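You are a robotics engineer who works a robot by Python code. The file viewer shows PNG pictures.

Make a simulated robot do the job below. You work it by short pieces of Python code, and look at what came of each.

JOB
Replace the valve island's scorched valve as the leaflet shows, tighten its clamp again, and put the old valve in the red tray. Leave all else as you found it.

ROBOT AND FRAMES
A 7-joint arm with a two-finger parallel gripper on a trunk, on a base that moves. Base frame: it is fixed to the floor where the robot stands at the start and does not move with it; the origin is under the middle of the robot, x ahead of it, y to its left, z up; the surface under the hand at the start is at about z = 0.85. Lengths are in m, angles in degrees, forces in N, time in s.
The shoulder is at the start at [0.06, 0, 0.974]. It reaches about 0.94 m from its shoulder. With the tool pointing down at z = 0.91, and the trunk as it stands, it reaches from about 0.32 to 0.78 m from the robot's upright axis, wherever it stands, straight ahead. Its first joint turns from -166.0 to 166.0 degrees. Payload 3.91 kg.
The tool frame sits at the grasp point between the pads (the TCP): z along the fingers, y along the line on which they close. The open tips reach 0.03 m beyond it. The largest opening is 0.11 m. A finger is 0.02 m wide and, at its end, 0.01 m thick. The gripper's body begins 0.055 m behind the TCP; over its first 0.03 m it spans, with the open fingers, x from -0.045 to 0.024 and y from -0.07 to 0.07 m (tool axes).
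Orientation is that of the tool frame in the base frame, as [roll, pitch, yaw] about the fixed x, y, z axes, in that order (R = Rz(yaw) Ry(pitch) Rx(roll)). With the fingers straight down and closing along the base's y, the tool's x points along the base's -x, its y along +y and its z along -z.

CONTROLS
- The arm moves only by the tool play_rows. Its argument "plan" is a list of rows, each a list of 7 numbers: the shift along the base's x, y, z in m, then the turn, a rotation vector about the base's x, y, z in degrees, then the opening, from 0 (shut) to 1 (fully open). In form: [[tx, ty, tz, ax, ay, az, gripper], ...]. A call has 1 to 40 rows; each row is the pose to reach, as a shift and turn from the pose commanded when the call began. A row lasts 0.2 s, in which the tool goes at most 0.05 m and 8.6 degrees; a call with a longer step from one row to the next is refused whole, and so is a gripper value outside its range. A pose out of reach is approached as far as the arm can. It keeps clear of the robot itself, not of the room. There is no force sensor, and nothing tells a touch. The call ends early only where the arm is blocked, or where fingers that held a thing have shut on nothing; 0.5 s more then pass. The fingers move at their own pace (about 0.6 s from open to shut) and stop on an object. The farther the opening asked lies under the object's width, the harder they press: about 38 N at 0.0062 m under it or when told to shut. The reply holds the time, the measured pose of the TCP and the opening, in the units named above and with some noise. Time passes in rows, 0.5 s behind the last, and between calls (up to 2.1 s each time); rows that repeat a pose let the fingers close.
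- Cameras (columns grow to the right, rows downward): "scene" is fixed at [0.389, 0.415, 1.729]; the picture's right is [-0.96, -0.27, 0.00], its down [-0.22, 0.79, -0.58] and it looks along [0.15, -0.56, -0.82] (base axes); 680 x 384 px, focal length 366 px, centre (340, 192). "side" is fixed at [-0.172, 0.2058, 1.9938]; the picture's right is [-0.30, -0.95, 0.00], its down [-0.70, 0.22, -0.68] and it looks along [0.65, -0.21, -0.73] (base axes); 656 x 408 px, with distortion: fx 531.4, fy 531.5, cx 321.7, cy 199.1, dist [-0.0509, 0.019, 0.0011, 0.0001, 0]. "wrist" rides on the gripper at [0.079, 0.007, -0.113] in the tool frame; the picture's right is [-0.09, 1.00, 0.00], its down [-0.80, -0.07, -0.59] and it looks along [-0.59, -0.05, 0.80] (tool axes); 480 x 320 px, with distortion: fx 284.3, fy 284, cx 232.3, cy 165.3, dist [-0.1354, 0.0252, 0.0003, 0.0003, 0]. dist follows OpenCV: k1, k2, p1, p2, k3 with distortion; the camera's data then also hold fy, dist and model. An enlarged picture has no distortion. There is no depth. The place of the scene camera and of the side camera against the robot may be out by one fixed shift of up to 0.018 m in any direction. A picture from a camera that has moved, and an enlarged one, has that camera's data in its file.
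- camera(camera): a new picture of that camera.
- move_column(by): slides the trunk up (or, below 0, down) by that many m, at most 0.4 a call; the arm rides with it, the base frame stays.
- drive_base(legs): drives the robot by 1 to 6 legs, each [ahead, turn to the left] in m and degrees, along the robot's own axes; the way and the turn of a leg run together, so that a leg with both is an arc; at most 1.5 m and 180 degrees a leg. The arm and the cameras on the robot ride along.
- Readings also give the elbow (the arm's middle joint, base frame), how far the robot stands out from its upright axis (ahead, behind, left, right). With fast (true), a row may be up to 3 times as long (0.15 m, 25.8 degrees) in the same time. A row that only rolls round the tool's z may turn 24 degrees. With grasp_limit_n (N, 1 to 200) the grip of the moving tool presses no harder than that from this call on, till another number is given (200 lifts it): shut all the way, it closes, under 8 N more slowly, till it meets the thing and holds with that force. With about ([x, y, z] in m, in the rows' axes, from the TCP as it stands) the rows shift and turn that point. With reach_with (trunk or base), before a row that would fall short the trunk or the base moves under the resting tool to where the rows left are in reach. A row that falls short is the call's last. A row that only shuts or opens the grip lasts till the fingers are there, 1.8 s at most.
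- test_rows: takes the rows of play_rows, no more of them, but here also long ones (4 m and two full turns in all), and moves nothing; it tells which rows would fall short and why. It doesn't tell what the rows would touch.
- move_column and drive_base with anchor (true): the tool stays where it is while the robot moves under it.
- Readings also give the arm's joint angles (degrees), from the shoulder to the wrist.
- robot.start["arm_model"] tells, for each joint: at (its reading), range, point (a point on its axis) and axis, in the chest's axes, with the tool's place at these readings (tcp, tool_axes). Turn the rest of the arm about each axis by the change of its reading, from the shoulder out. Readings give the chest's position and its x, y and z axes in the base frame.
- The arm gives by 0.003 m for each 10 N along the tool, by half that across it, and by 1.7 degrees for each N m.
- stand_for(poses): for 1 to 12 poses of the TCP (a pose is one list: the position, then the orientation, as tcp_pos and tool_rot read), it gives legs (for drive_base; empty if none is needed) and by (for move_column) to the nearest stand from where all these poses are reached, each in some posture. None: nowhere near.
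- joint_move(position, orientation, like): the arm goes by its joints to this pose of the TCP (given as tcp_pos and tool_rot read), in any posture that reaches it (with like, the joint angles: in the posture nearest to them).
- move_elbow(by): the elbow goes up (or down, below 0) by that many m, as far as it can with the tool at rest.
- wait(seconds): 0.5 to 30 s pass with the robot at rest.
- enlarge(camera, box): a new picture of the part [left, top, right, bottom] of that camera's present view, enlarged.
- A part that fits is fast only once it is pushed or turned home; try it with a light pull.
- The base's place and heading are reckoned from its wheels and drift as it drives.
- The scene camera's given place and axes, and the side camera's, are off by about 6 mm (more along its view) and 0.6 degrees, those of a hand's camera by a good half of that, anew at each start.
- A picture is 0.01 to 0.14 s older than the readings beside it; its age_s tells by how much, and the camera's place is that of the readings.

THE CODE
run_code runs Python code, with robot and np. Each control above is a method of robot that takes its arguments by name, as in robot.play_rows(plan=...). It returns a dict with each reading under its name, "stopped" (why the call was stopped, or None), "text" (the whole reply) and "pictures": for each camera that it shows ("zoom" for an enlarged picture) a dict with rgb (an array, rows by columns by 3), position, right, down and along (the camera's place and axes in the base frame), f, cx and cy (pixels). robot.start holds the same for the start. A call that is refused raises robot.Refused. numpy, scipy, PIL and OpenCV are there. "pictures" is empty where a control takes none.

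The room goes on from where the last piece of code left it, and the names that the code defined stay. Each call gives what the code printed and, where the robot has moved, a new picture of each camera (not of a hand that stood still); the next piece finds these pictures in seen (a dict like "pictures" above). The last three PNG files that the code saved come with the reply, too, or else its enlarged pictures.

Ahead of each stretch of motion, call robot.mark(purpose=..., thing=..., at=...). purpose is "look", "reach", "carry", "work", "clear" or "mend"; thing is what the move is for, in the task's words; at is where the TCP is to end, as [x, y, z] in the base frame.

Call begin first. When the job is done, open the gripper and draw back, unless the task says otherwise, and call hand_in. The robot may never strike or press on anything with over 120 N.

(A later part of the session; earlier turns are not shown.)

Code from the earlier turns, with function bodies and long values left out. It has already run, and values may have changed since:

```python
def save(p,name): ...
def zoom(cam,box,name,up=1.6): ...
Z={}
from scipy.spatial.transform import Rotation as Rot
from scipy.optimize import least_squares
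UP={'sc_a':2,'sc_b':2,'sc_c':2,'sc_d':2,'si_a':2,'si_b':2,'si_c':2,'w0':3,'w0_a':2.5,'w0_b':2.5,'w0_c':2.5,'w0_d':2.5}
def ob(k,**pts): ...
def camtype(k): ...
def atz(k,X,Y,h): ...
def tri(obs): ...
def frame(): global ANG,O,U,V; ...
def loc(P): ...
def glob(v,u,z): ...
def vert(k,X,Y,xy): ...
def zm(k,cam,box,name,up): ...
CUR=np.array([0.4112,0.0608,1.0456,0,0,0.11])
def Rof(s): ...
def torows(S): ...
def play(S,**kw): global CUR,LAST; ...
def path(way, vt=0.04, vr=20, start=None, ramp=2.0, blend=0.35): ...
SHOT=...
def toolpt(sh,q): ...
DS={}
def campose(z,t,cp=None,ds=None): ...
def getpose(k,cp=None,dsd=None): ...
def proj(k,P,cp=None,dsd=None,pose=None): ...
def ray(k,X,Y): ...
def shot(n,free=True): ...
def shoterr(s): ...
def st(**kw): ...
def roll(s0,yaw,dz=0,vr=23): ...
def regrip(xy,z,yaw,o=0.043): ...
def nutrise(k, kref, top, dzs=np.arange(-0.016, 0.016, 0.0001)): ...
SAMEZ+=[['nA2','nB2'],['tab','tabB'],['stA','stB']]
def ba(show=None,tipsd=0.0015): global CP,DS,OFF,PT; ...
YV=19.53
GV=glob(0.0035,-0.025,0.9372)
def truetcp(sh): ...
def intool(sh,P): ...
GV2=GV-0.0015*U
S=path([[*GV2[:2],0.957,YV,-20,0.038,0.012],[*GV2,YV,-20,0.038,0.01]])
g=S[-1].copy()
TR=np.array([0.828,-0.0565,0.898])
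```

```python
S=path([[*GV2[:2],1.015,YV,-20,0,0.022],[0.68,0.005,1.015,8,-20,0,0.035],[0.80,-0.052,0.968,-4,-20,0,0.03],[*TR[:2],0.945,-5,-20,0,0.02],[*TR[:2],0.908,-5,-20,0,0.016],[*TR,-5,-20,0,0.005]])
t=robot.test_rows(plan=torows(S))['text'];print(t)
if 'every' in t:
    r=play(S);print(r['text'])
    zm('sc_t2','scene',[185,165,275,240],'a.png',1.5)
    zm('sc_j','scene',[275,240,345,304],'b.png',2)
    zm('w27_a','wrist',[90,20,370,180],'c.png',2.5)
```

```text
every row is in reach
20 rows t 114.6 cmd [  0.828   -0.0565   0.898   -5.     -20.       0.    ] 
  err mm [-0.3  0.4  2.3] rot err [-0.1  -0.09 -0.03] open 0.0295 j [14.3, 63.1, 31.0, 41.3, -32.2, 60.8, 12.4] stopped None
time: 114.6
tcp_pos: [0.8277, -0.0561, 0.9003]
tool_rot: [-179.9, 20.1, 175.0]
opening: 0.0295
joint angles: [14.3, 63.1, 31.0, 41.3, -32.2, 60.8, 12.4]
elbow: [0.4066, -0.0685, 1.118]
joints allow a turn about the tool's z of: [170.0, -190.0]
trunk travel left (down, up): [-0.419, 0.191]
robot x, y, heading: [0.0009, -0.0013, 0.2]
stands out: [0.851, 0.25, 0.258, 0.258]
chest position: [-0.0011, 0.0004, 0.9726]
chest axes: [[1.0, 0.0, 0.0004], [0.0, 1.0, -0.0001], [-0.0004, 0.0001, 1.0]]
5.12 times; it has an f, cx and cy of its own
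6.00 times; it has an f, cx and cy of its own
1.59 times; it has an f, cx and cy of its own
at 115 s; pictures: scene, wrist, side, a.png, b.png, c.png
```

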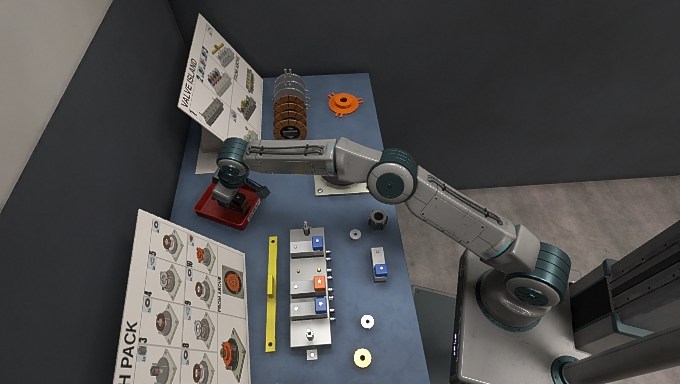

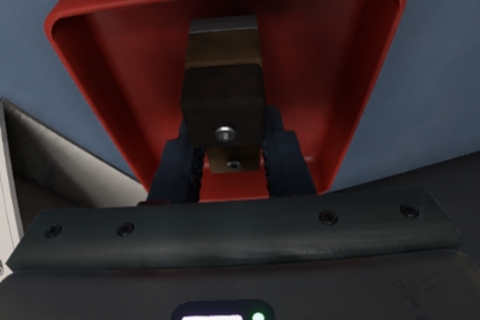

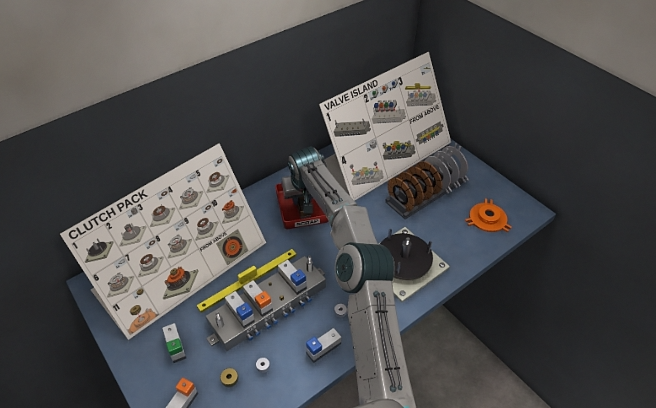

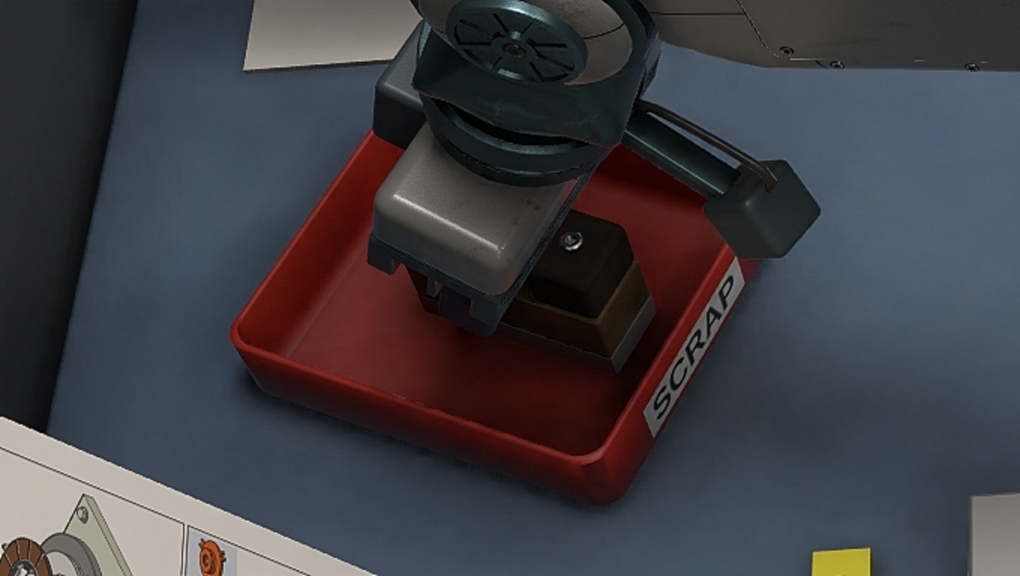

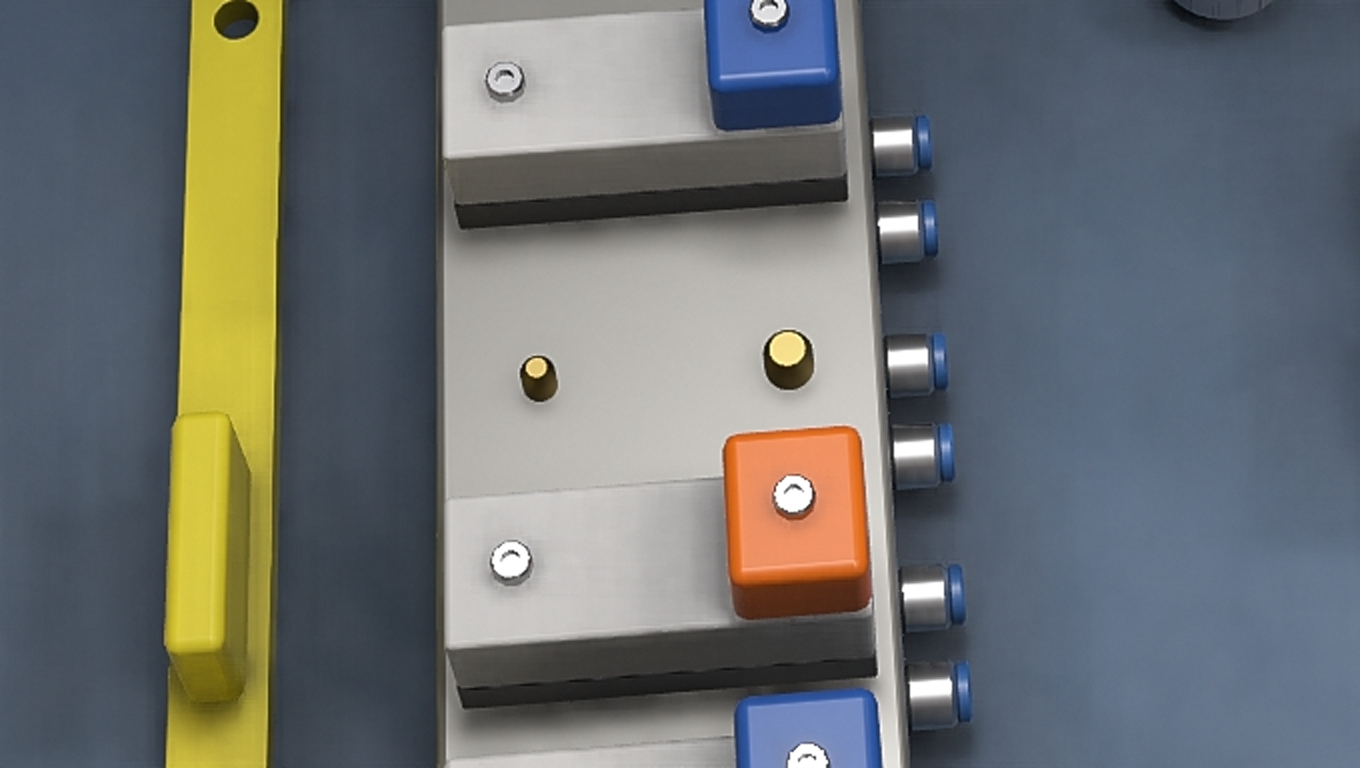

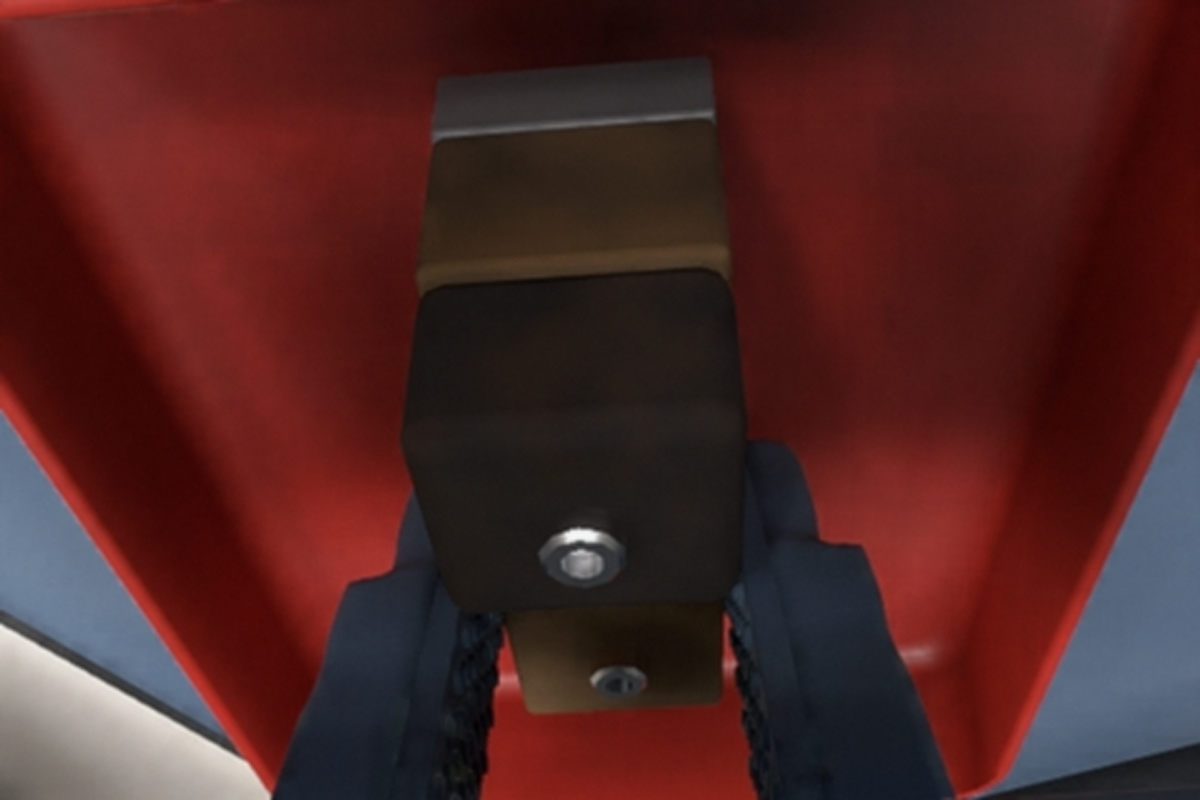

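```python
zm('si_p','side',[235,260,335,328],'c.png',2)
robot.mark(purpose='clear',thing='scorched valve',at=[0.815,-0.0555,0.955])
play([st(o=0.048)])
gd=PT['gr']-PT['gc'];gd[2]=0;gd/=np.linalg.norm(gd);YG=np.degrees(np.arctan2(gd[1],gd[0]))
GG=(PT['gr']+PT['gc'])/2+0.003*gd;GG[2]=0.8965;print(GG,YG)
robot.mark(purpose='reach',thing='new green valve',at=[float(a) for a in GG])
S=path([[0.82,-0.056,0.95,-5,-20,0.048,0.022],[0.75,0.0,1.01,-3,-16,0.048],[0.535,0.29,1.015,YG,-1,0.048],[*GG[:2],0.975,YG,0,0.048,0.03],[*GG[:2],0.93,YG,0,0.048,0.018]])
t=robot.test_rows(plan=torows(S))['text'];print(t)
if 'every' in t:
    play(S)
    shot('w28');zm('w28_a','wrist',[110,20,350,180],'a.png',2.5)
    zm('w28_b','wrist',[0,20,200,200],'b.png',2.5)
```

```text
6.02 times; it has an f, cx and cy of its own
1 rows t 115.4 cmd [  0.828   -0.0565   0.898   -5.     -20.       0.048 ] 
  err mm [-0.7  0.5 -1. ] rot err [-0.1  -0.09 -0.03] open 0.0485 j [14.5, 62.8, 30.9, 42.3, -32.2, 60.1, 12.8] stopped None
[0.509  0.3471 0.8965] 6.914709993996525
every row is in reach
22 rows t 120.2 cmd [0.509  0.3471 0.93   6.9147 0.     0.048 ] 
  err mm [ 1.207  -0.1314 -0.4   ] rot err [ 0.09  0.11 -0.01] open 0.0485 j [-11.1, 39.8, 41.5, 85.0, -27.6, 65.7, 50.5] stopped None
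1.88 times; it has an f, cx and cy of its own
1.56 times; it has an f, cx and cy of its own
at 120 s; pictures: scene, wrist, side, c.png, a.png, b.png
```

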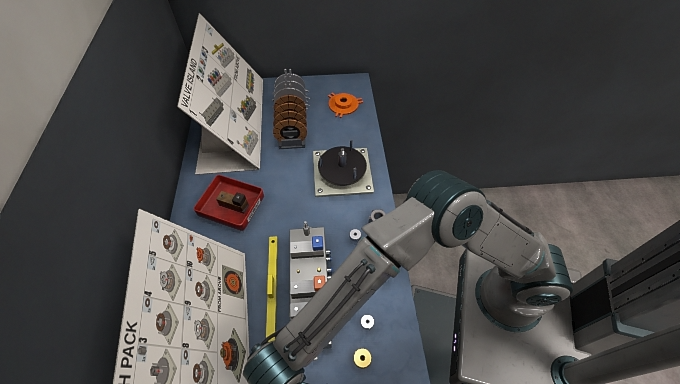

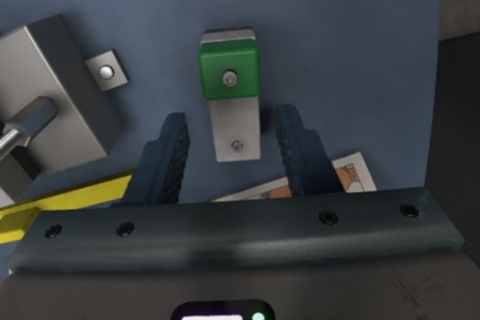

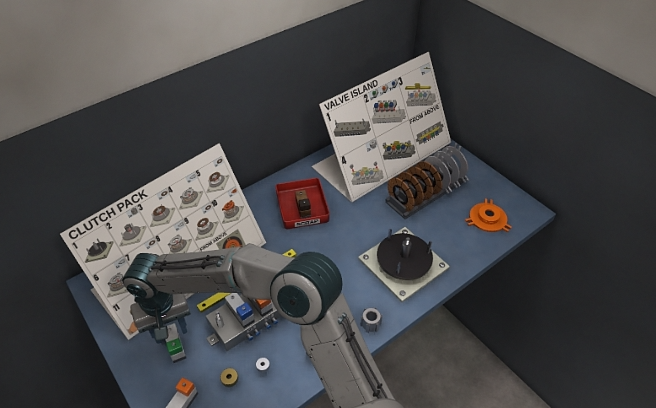

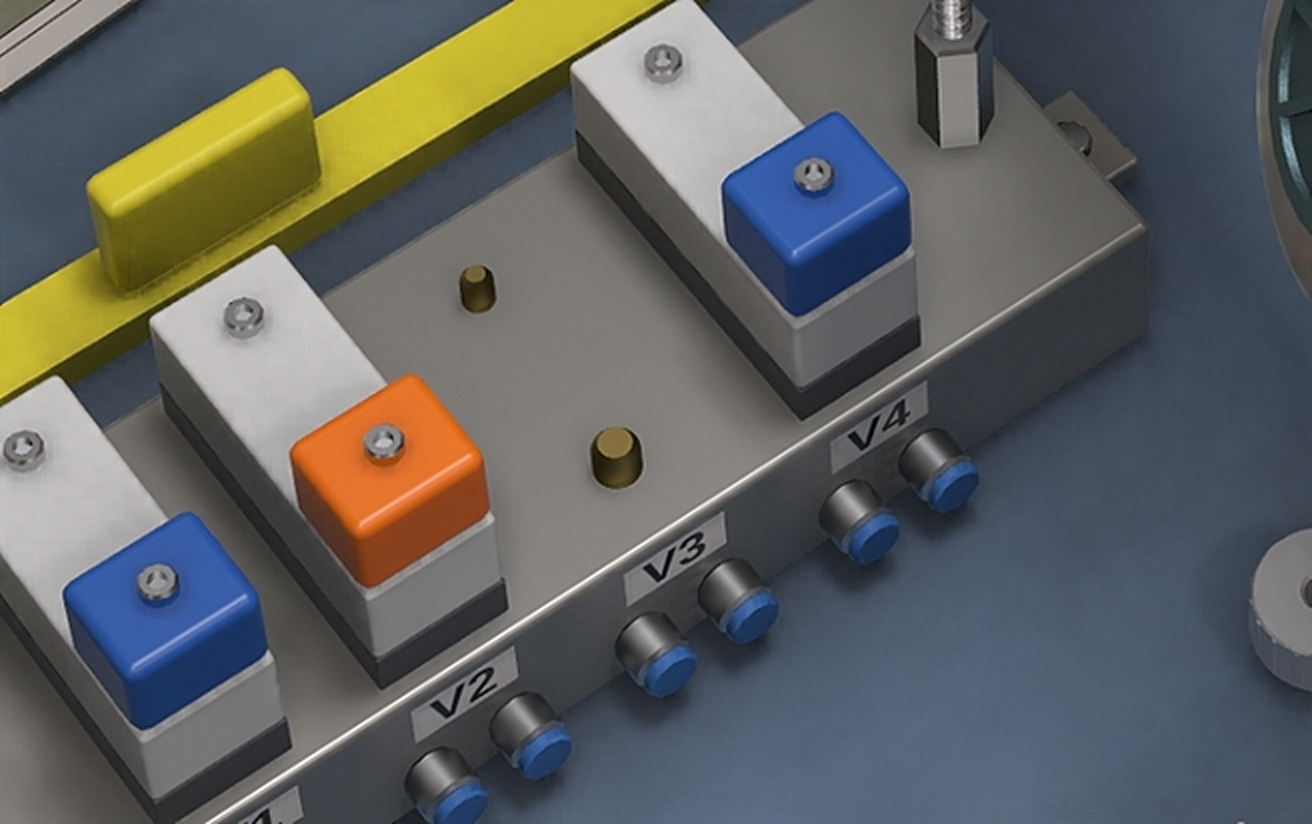

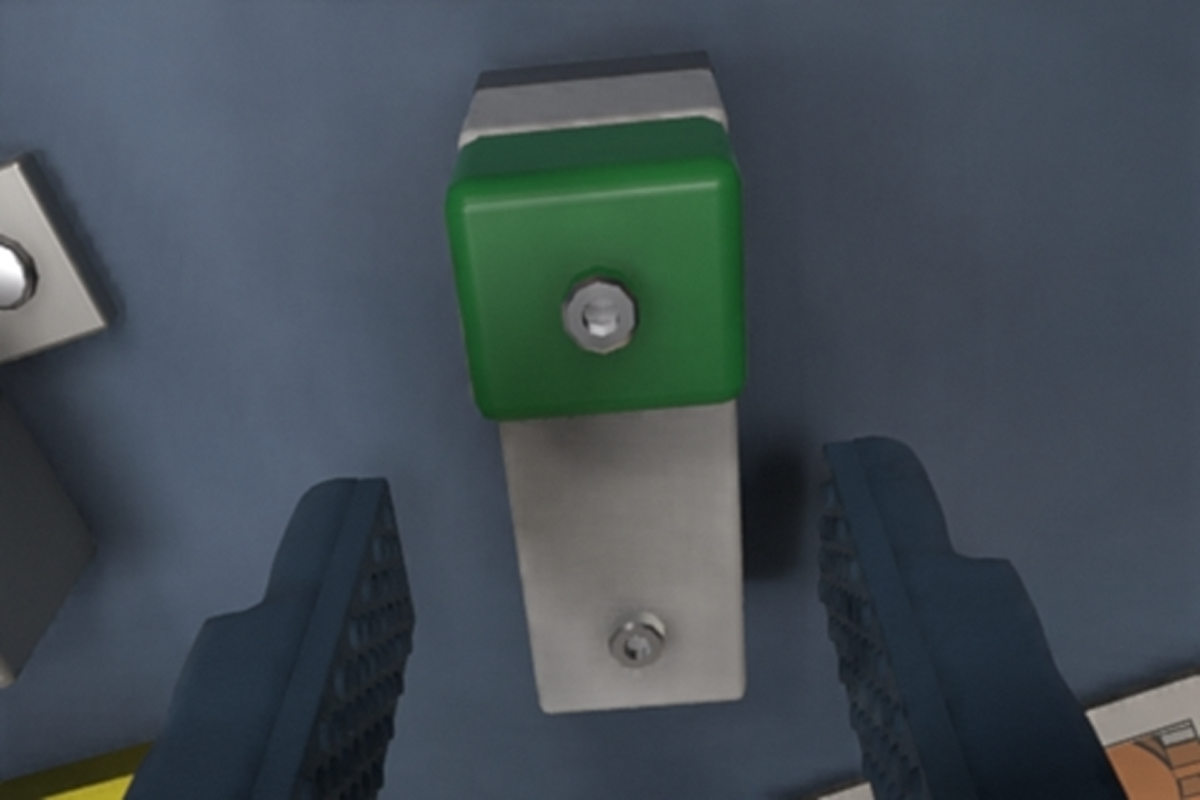

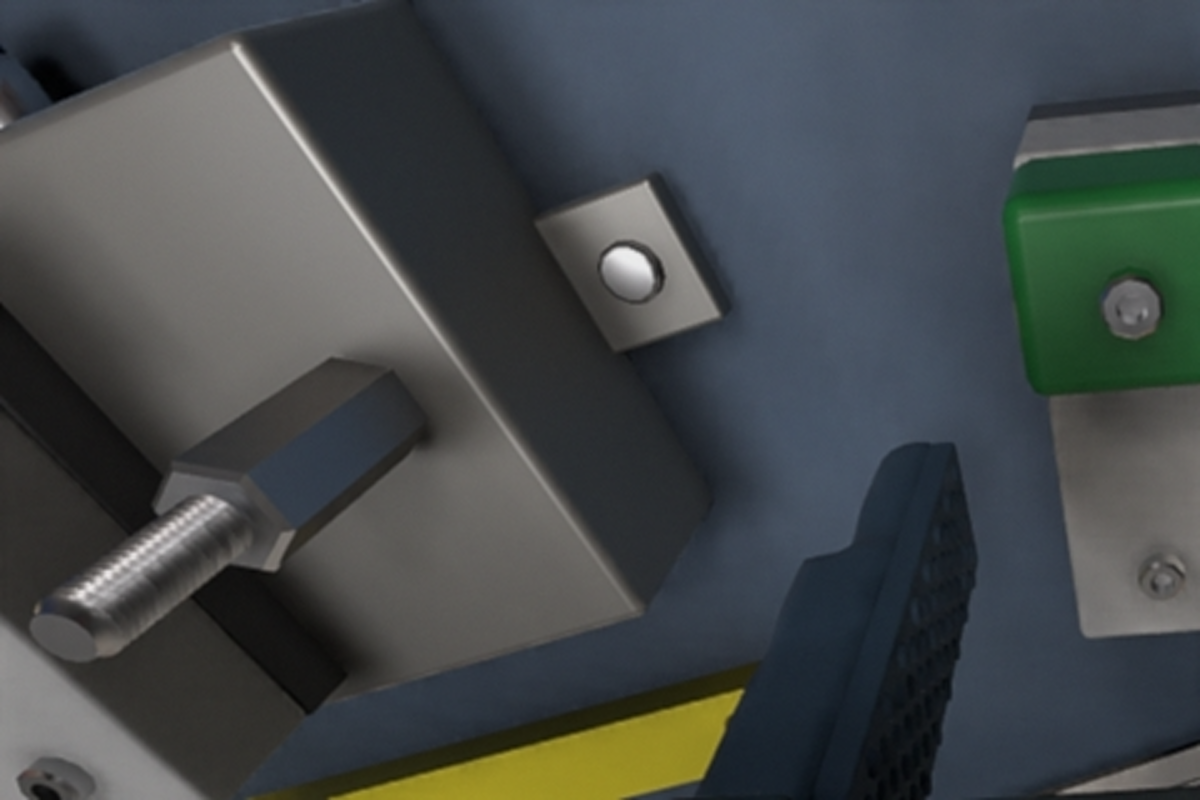

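```python
ob('w28_a',gc=(600,317),gr=(636,645),gb2=(481,71),gb1=(707,51),gt2=(541,713),gt1=(745,698))
ob('w28_b',tab=(628,273),stA=(63,638),cornA=(235,41),cornAr=(642,613))
ob('si_p',pinF=(616,443),pinR=(477,274));ob('sc_j',pinF=(788,349),pinR=(537,367))
ob('w25_a',c4=(56,594),c2=(1164,513),r4=(274,703),r2=(987,655))
ob('w26_a',c4=(127,400),c2=(1098,323),r4=(305,563),r2=(956,515))
SAMEZ+=[['pinF','pinR']]
ba(['stA','stB','gb1','gc','gr','c3','r3','pinF','pinR','nutA'])
print(intool('w28',PT['gc']),intool('w28',PT['gr']))
e=(intool('w28',PT['gc'])+intool('w28',PT['gr']))/2
if abs(e[1])<0.002:
    GG[2]=0.896
    S=path([[*GG,YG,0,0.04,0.012]]);g=S[-1].copy();g[5]=0
    play(np.vstack([S,[g]]))
    shot('w29',False);zm('w29_a','wrist',[90,10,370,190],'a.png',2.5)
    zm('w29_b','wrist',[0,20,200,200],'b.png',2.5)
    zm('si_G','side',[150,315,250,383],'c.png',2)
```

```text
cost 104.82464797172959 502
[[-0.17  0.5   0.31  6.28 -6.16 -8.7 ]
 [-0.1  -0.06  0.21 18.43 -8.89 -7.15]
 [-0.16  0.27 -0.1  -0.72  0.11  4.92]]
OFF [0.0051 0.0078 0.0756] [ 0.0641  0.167  -0.1274]
w0 [ 0.05  0.19 -0.02] [-0.41  0.39 -0.25] vs cmd [ 0.05  0.09  0.08 -0.81  0.79  0.15]
w1 [-0.   -0.01  0.02] [-0.75 -0.33  0.59] vs cmd [-0.22  0.05  0.02 -0.71 -0.38 -0.41]
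w11 [-0.03 -0.07 -0.02] [-0.65  0.07  0.5 ] vs cmd [ 0.03  0.05  0.08  0.71  0.98 -0.  ]
w12 [-0.04 -0.09  0.12] [-0.24 -0.68  0.02] vs cmd [ 0.08  0.16  0.32 -0.44 -1.68  0.12]
w16 [-0.    0.14  0.01] [0.7  0.41 0.13] vs cmd [-0.02 -0.09  0.01 -0.    0.11 -0.37]
w18 [-0.02  0.05 -0.07] [ 0.06  0.04 -1.23] vs cmd [ 0.01 -0.04  0.13  1.45 -0.66  0.07]
w19 [0.11 0.   0.05] [ 0.57 -1.2   0.12] vs cmd [ 0.01 -0.03 -0.1  -1.33 -0.45 -1.38]
w2 [ 0.2  -0.07  0.01] [-0.23  1.05 -0.65] vs cmd [ 0.06  0.07  0.21 -0.33  0.75 -0.05]
w20 [-0.01 -0.01  0.02] [ 0.26 -0.7  -0.31] vs cmd 
w24 [0.07 0.13 0.02] [ 0.8   1.81 -0.62] vs cmd [ 0.05 -0.09  0.05  0.11  1.85  0.68]
w25 [ 0.07  0.05 -0.06] [-0.58  0.61  0.33] vs cmd 
w26 [0.03 0.11 0.02] [-0.37 -0.12  0.61] vs cmd [ 0.01 -0.11  0.15  0.85  0.54 -0.19]
w28 [-0.06 -0.08  0.01] [-0.52 -0.42  0.33] vs cmd [ 0.03  0.03 -0.01  0.68 -0.55 -0.07]
w4 [ 0.02 -0.04 -0.15] [ 0.2  -0.26  0.86] vs cmd 
w9 [ 0.1  -0.07  0.11] [ 0.95 -0.83 -0.11] vs cmd [-0.03 -0.01  0.01  0.65  0.87 -0.21]
c3 [0.5299 0.0812 0.9463] [0.0002 0.0002 0.0007] [-0.0269 -0.0251  0.9463]
gb1 [0.465  0.3568 0.8477] [0.0004 0.0005 0.0009] [0.0037 0.2564 0.8477]
gc [0.4794 0.3439 0.9065] [0.0003 0.0003 0.0008] [0.0129 0.2394 0.9065]
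gr [0.5328 0.3504 0.8844] [0.0003 0.0003 0.0008] [0.0655 0.2278 0.8844]
nutA [0.5043 0.2345 0.9532] [0.0002 0.0002 0.0007] [0.     0.128  0.9532]
pinF [0.5306 0.0814 0.8961] [0.0003 0.0003 0.0009] [-0.0262 -0.0251  0.8961]
pinR [0.5778 0.098  0.8961] [0.0003 0.0003 0.0009] [ 0.0238 -0.0252  0.8961]
r3 [0.5809 0.0993 0.9245] [0.0002 0.0002 0.0007] [ 0.0272 -0.025   0.9245]
stA [0.5042 0.2344 0.9448] [0.0003 0.0003 0.0008] [-0.0001  0.1279  0.9448]
stB [ 0.5893 -0.0069  0.9448] [0.0005 0.0003 0.0008] [-0.0002 -0.1279  0.9448]
ANG 19.447487545954765 O [0.5469 0.1138 0.    ]
[0.0304 0.001  0.0234] [-0.0235  0.001   0.0456]
6 rows t 121.9 cmd [0.509  0.3471 0.896  6.9147 0.     0.    ] 
  err mm [ 0.107  -1.1314  0.3   ] rot err [-0.01  0.1  -0.01] open 0.0295 j [-11.9, 41.8, 39.7, 87.2, -29.0, 61.6, 51.5] stopped None
1.58 times; it has an f, cx and cy of its own
1.56 times; it has an f, cx and cy of its own
5.93 times; it has an f, cx and cy of its own
at 122 s; pictures: scene, wrist, side, a.png, b.png, c.png
```

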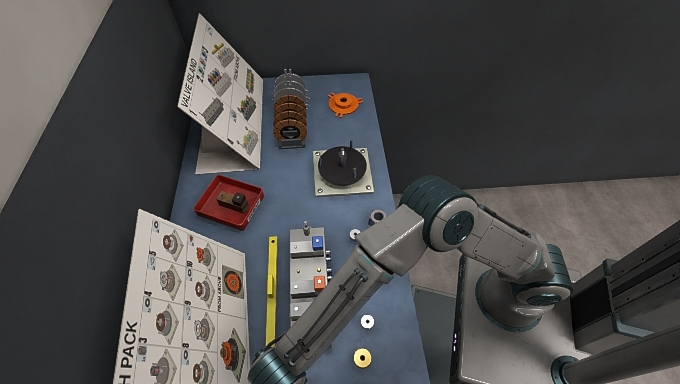

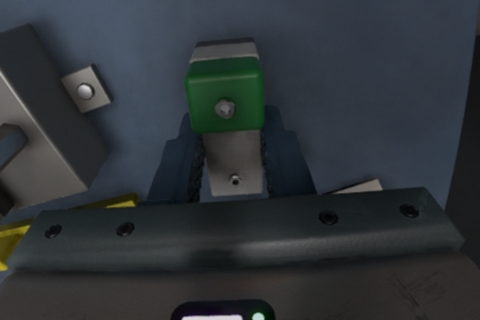

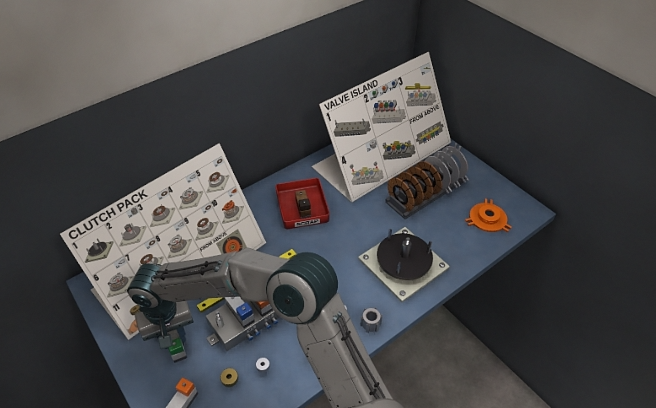

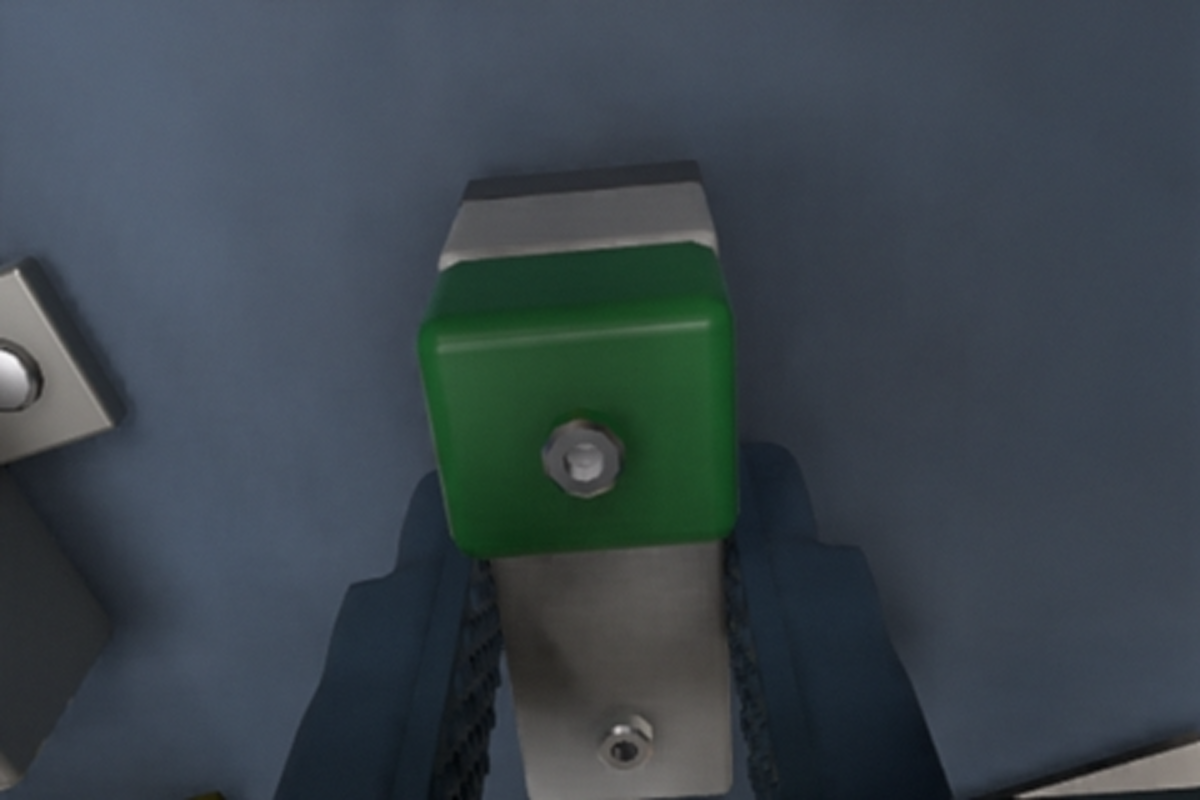

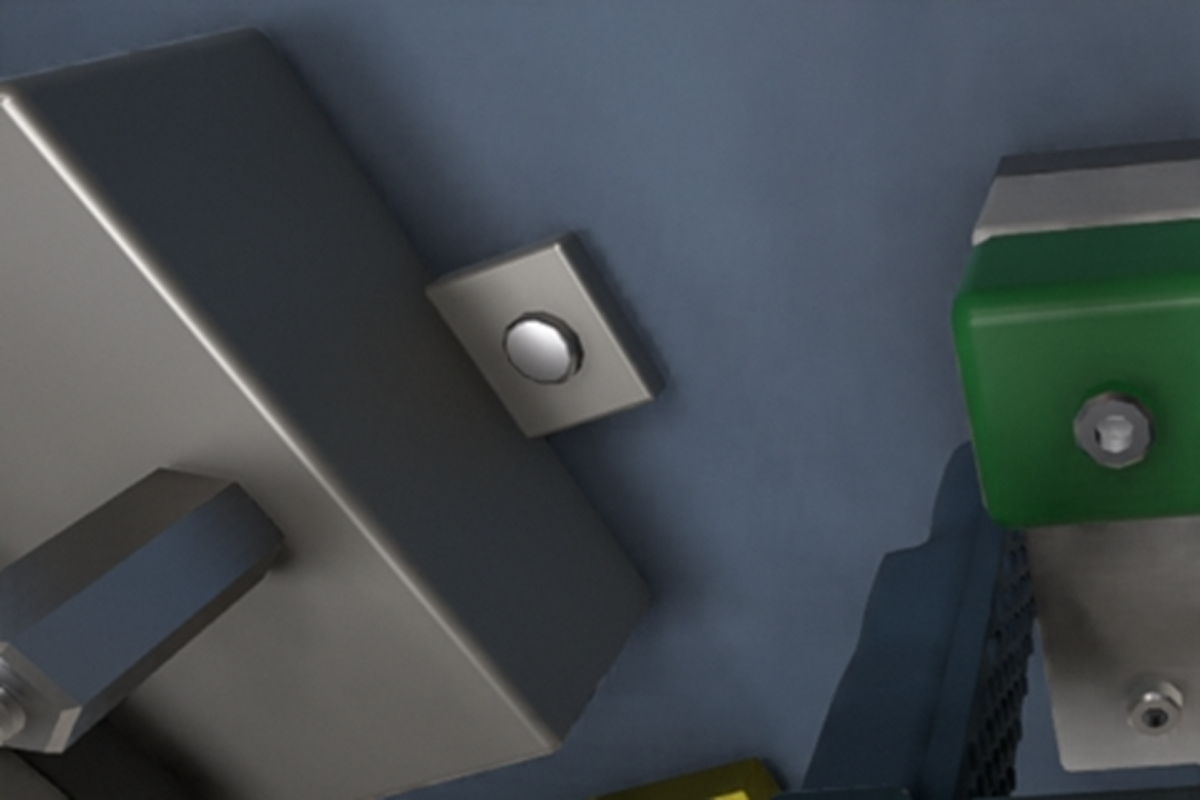

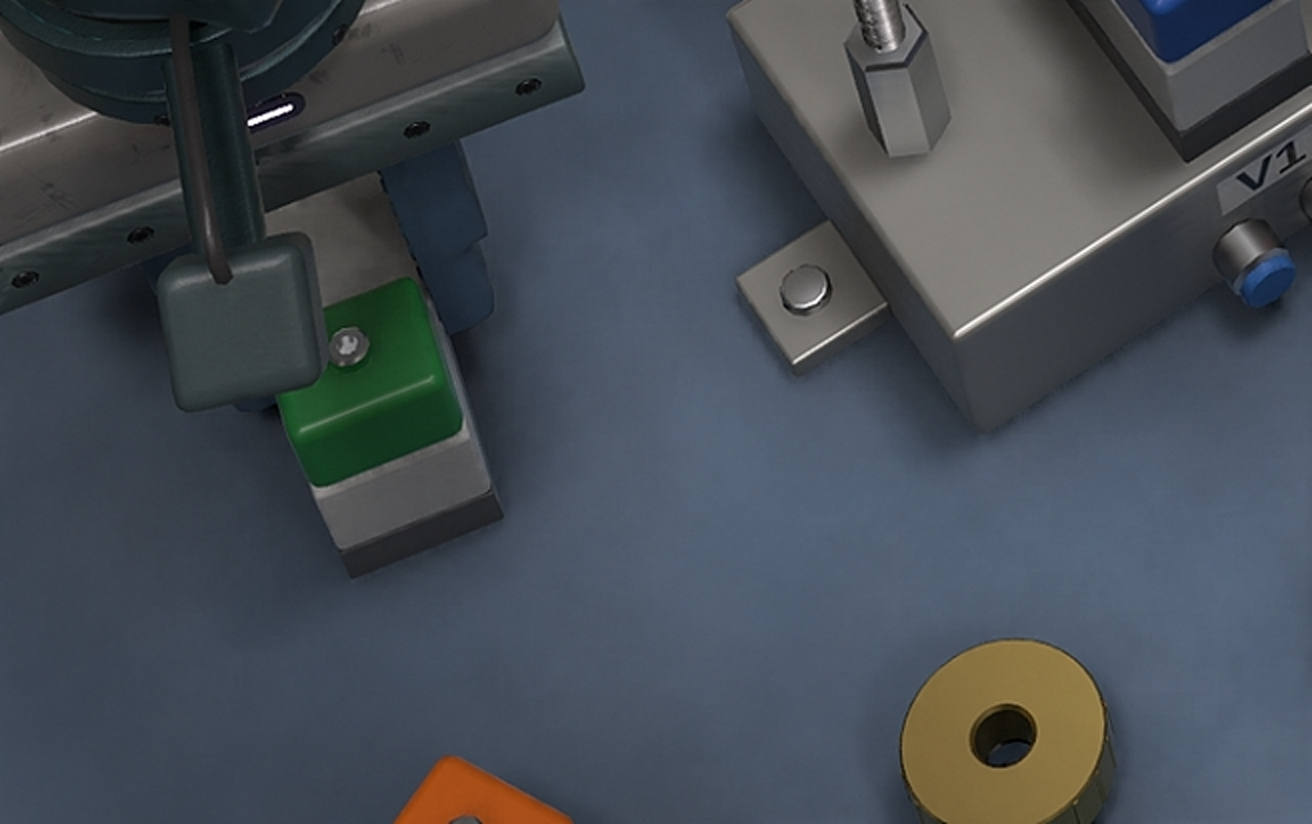

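```python
def rayT(k,X,Y):
    sh=k.split('_')[0];p,d=ray(k,X,Y);t,R=truetcp(sh);return R.inv().apply(p-t),R.inv().apply(d)
gm=(PT['gc']+PT['gr'])/2;gd=PT['gr']-PT['gc'];gd[2]=0;gd/=np.linalg.norm(gd);gy=np.cross([0,0,1],gd)
MOD={n:np.array([-(PT[n]-gm)@gd,(PT[n]-gm)@gy,-(PT[n]-gm)[2]]) for n in ['gc','gr','gb1','gb2']}
def inhand(k,pts):
    def res(x):
        r=[]
        for n,(X,Y) in pts.items():
            p,d=rayT(k,X,Y);Q=x[:3]+Rot.from_rotvec([0,0,x[3]]).apply(MOD[n])-p;r+=list(np.cross(Q,d)*1000)
        return r
    s=least_squares(res,np.zeros(4),x_scale=0.001);print(np.round(s.fun,2));return s.x
IH=inhand('w29_a',dict(gc=(583,459),gr=(624,748),gb2=(467,181),gb1=(696,160)));print(IH[:3],np.degrees(IH[3]))
YV=ANG
PV=glob(IH[0],-0.025,0.9362)
robot.mark(purpose='carry',thing='new green valve to place V3',at=[float(a) for a in PV])
S=path([[*GG[:2],0.95,YG,0,0,0.025],[*(GG[:2]+[0.003,-0.02]),1.018,10,0,0,0.03],[*glob(IH[0],-0.015,1.018),YV,0,0],[*PV[:2],0.998,YV,0,0,0.016],[*PV[:2],0.951,YV,0,0,0.014]])
play(S)
shot('w30');zm('w30_a','wrist',[80,10,380,200],'a.png',2.5)
zm('si_p2','side',[235,260,335,328],'b.png',2)
zm('sc_j2','scene',[275,240,345,304],'c.png',2)
```

```text
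[ 0.05  0.19  0.04  0.01 -0.06  0.01  0.06 -0.13 -0.   -0.13 -0.01 -0.03]
[ 0.0028 -0.0008  0.002 ] -0.026658926438071853
18 rows t 125.8 cmd [ 0.5579  0.0912  0.951  19.4475  0.      0.    ] 
  err mm [-1.3649  0.0462 -1.5   ] rot err [-0.16 -0.16 -0.15] open 0.0295 j [22.6, 30.1, 45.2, 97.9, -24.0, 62.0, 10.8] stopped None
1.47 times; it has an f, cx and cy of its own
6.02 times; it has an f, cx and cy of its own
6.00 times; it has an f, cx and cy of its own
at 126 s; pictures: scene, wrist, side, a.png, b.png, c.png
```

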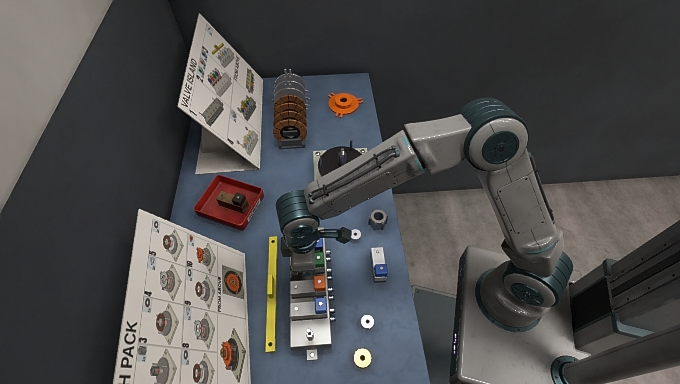

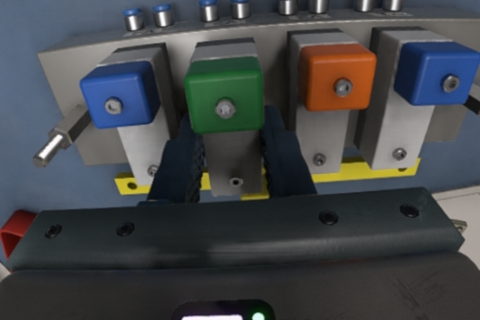

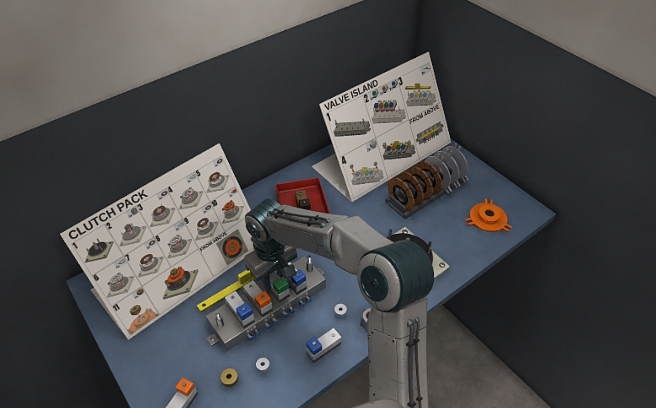

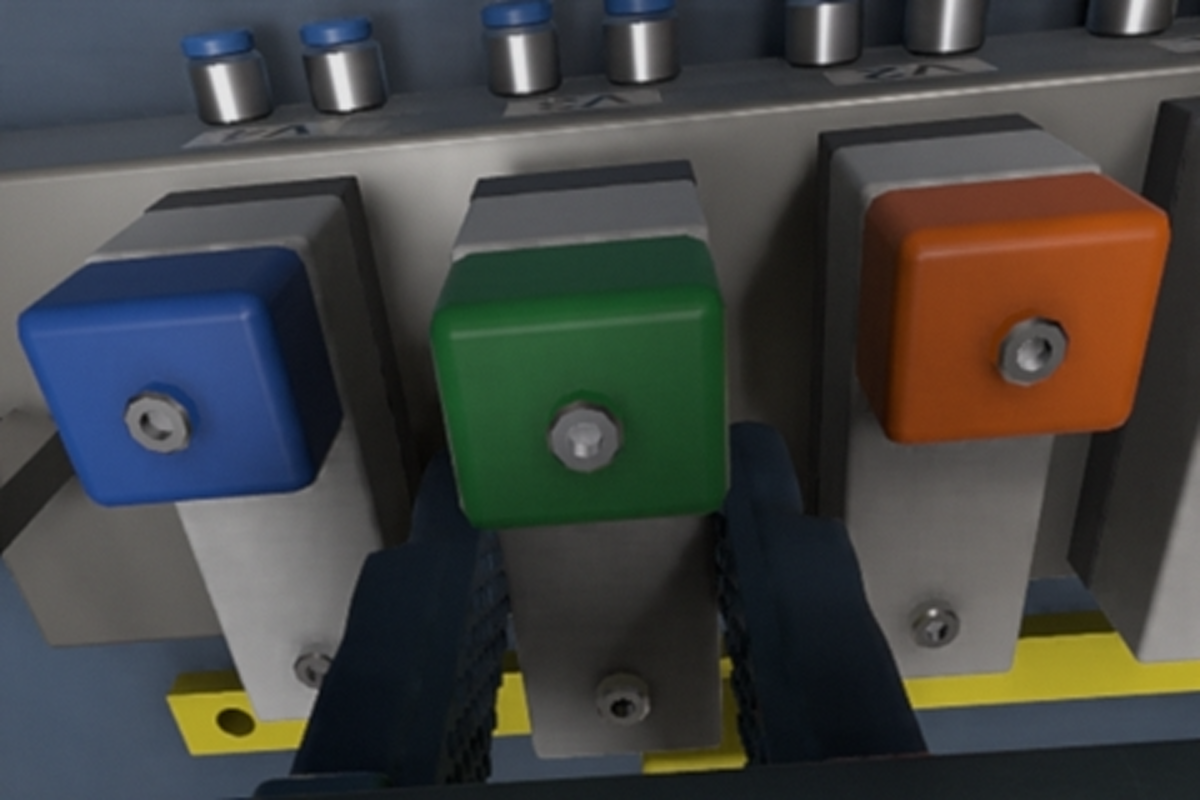

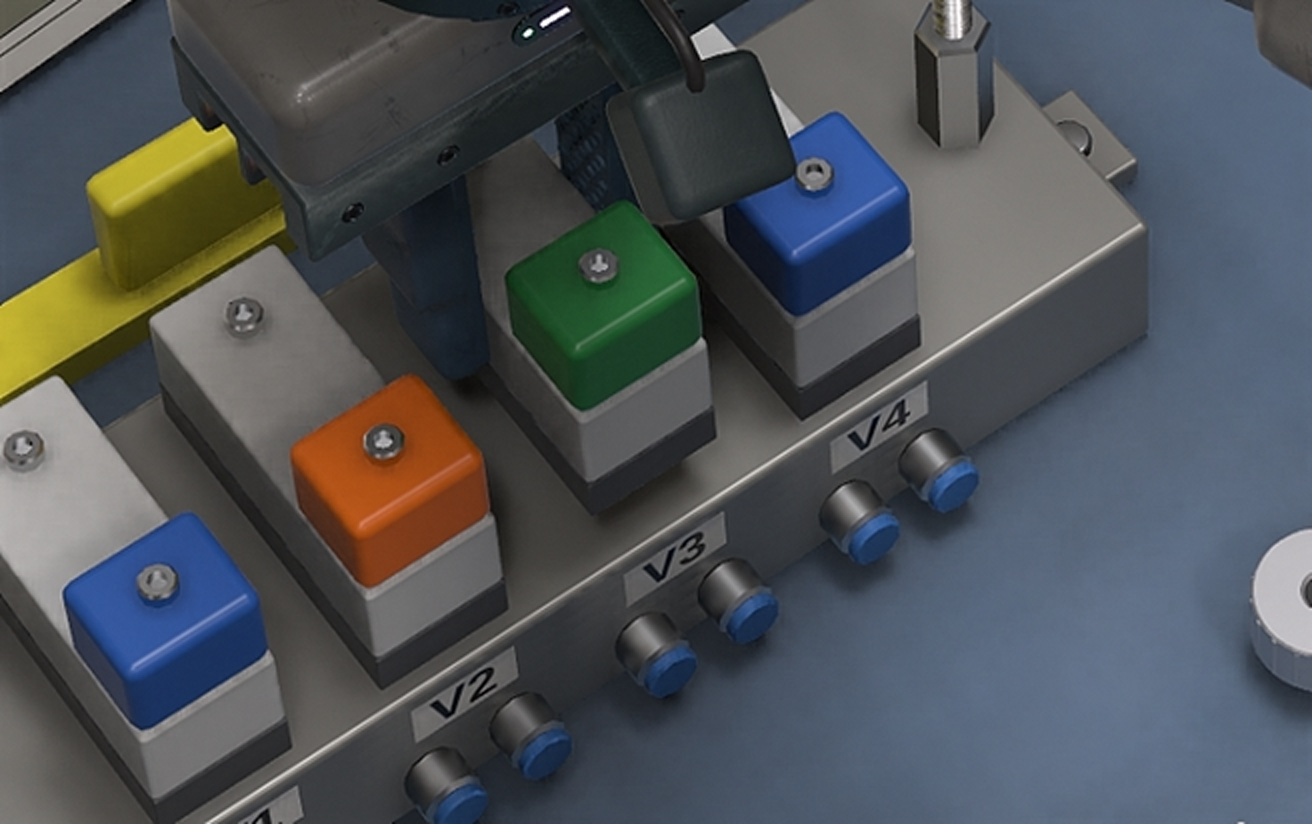

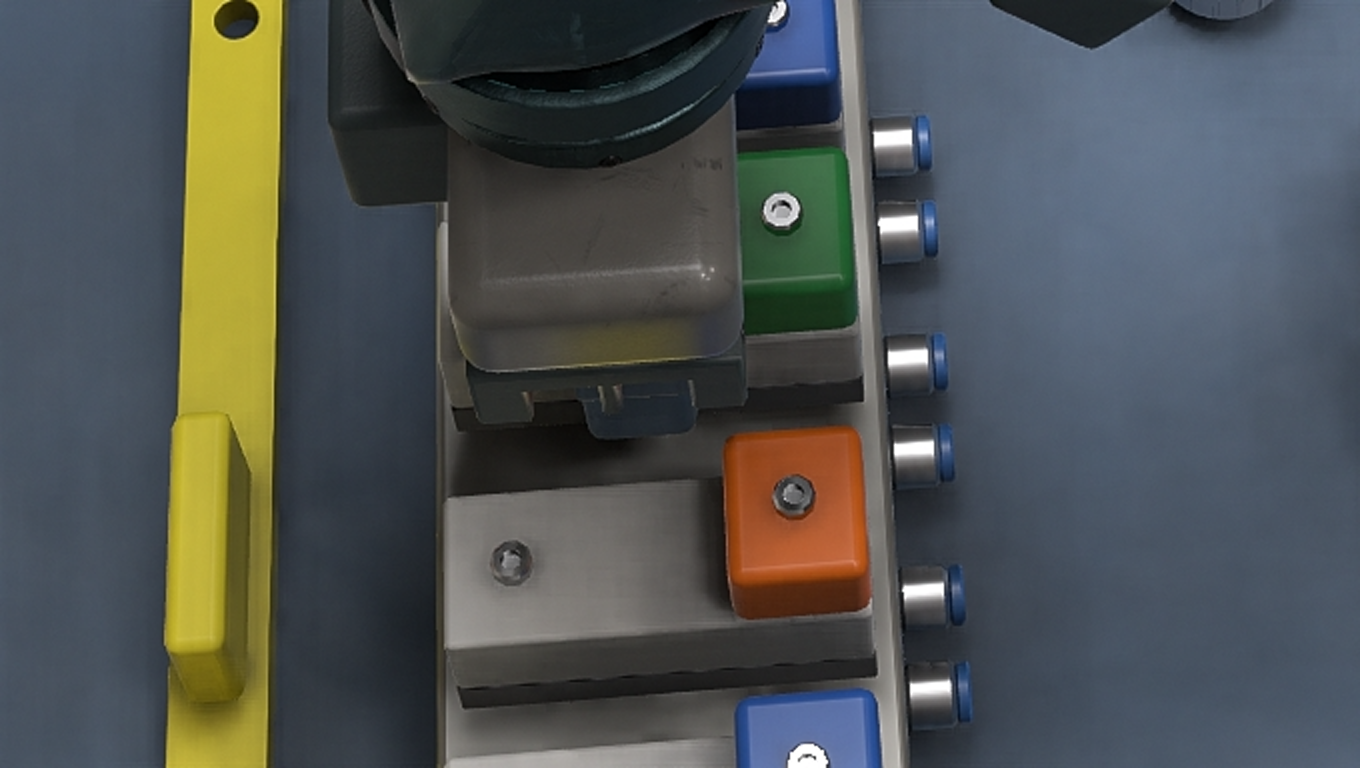

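```python
def pnp(sh,obs):
    def res(x):
        r=[]
        for k,n,X,Y in obs: r+=list((proj(k,PT[n],None,{sh:x})-[X,Y])/UP[k]/Z[k]['f']*np.linalg.norm(PT[n]-Z[k]['position'])/0.00015)
        return np.r_[r,x[:3]/np.radians(0.15),x[3:]/0.001]
    s=least_squares(res,np.zeros(6),x_scale=0.001);DS[sh]=s.x;print('pnp',np.degrees(s.x[:3]).round(2),(s.x[3:]*1000).round(2),s.fun.round(1))
pnp('w30',[('w30_a','c4',155,422),('w30_a','c2',1034,351),('w30_a','r2',936,627)])
print('tcp',loc(truetcp('w30')[0]),'cmd',loc(CUR[:3]))
VM={'gc':np.array([-0.027,0,0.0587]),'gr':np.array([0.027,0,0.0367]),'bfl':np.array([-0.04,0.015,0]),'bfr':np.array([-0.04,-0.015,0]),'brl':np.array([0.04,0.015,0])}
zb=PT['c2'][2]-0.0587
def valvepose(obs):
    def res(x):
        r=[]
        for k,n,X,Y in obs:
            q=Rot.from_rotvec(x[3:]).apply(VM[n])+x[:3];P=glob(q[0],q[1]-0.025,q[2]+zb)
            r+=list((proj(k,P)-[X,Y])/UP[k]/Z[k]['f']*np.linalg.norm(P-Z[k]['position'])*1000)
        return r
    s=least_squares(res,np.zeros(6),x_scale=0.001);print('valve bottom dv,du,dz mm',(s.x[:3]*1000).round(2),'rot',np.degrees(s.x[3:]).round(2),s.fun.round(2));return s.x
x=valvepose([('w30_a','gc',585,437),('w30_a','gr',623,706),('w30_a','bfr',477,179),('w30_a','bfl',690,160),('si_p2','gc',599,263),('si_p2','bfl',595,516),('si_p2','bfr',717,439),('sc_j2','gc',782,210),('sc_j2','bfl',863,401),('sc_j2','brl',458,431)])
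print('check on V2:');valvepose([('w30_a','gc',1034,351),('w30_a','gr',936,627),('w30_a','bfr',820,133),('w30_a','bfl',1020,114),('si_p2','gc',384,439),('si_p2','bfl',384,689),('si_p2','bfr',509,610),('sc_j2','gc',793,493),('sc_j2','gr',510,561),('sc_j2','bfl',877,676),('sc_j2','brl',463,708)])
```

```text
pnp [ 0.05 -0.08 -0.04] [ 1.58  1.79 -0.16] [ 0.5  0.1 -0.  -0.5 -0.3  0.7  0.3 -0.5 -0.3  1.6  1.8 -0.2]
tcp [ 0.0036 -0.0233  0.9493] cmd [ 0.0028 -0.025   0.951 ]
valve bottom dv,du,dz mm [-0.67 -0.03 15.06] rot [-0.19 -0.12 -0.07] [-0.14  0.09 -0.06 -0.02 -0.3  -0.35  0.01 -0.47  0.06  0.22 -0.64  0.05  0.2  -0.63 -0.09  0.01  0.12  0.19 -0.5   0.13]
check on V2:
valve bottom dv,du,dz mm [ 0.32 49.91 -0.05] rot [-0.02 -0.13  0.14] [-0.12 -0.03  0.05  0.26 -0.56 -0.63  0.2  -0.77 -0.02  0.14 -0.57  0.15  0.2  -0.61 -0.1   0.13 -0.17 -0.25 -0.24  0.05 -0.6   0.26]
at 126 s; pictures: none, as the robot has not moved
```

```python
PV2=PV+0.0005*V
robot.mark(purpose='work',thing='new green valve: press onto its pins',at=[float(PV2[0]),float(PV2[1]),0.935])
play(path([[*PV2[:2],0.947,YV+0.1,0,0,0.004],[*PV2[:2],0.932,YV+0.1,0,0,0.004]]))
shot('w31',False);zm('w31_a','wrist',[80,10,380,200],'a.png',2.5)
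zm('si_p3','side',[235,260,335,328],'b.png',2)
zm('sc_j3','scene',[275,240,345,304],'c.png',2)
print(proj('si_p3',PT['c3']),proj('sc_j3',PT['c3']))
```

```text
7 rows t 127.3 cmd [ 0.5583  0.0913  0.932  19.5475  0.      0.    ] 
  err mm [0.6636 0.8797 3.5   ] rot err [-0.06 -0.13 -0.05] open 0.0295 j [22.0, 31.4, 44.3, 98.7, -24.9, 60.1, 11.3] stopped None
1.47 times; it has an f, cx and cy of its own
6.02 times; it has an f, cx and cy of its own
6.00 times; it has an f, cx and cy of its own
[602.7732 304.5217] [780.4937 242.8137]
at 127 s; pictures: scene, wrist, side, a.png, b.png, c.png
```

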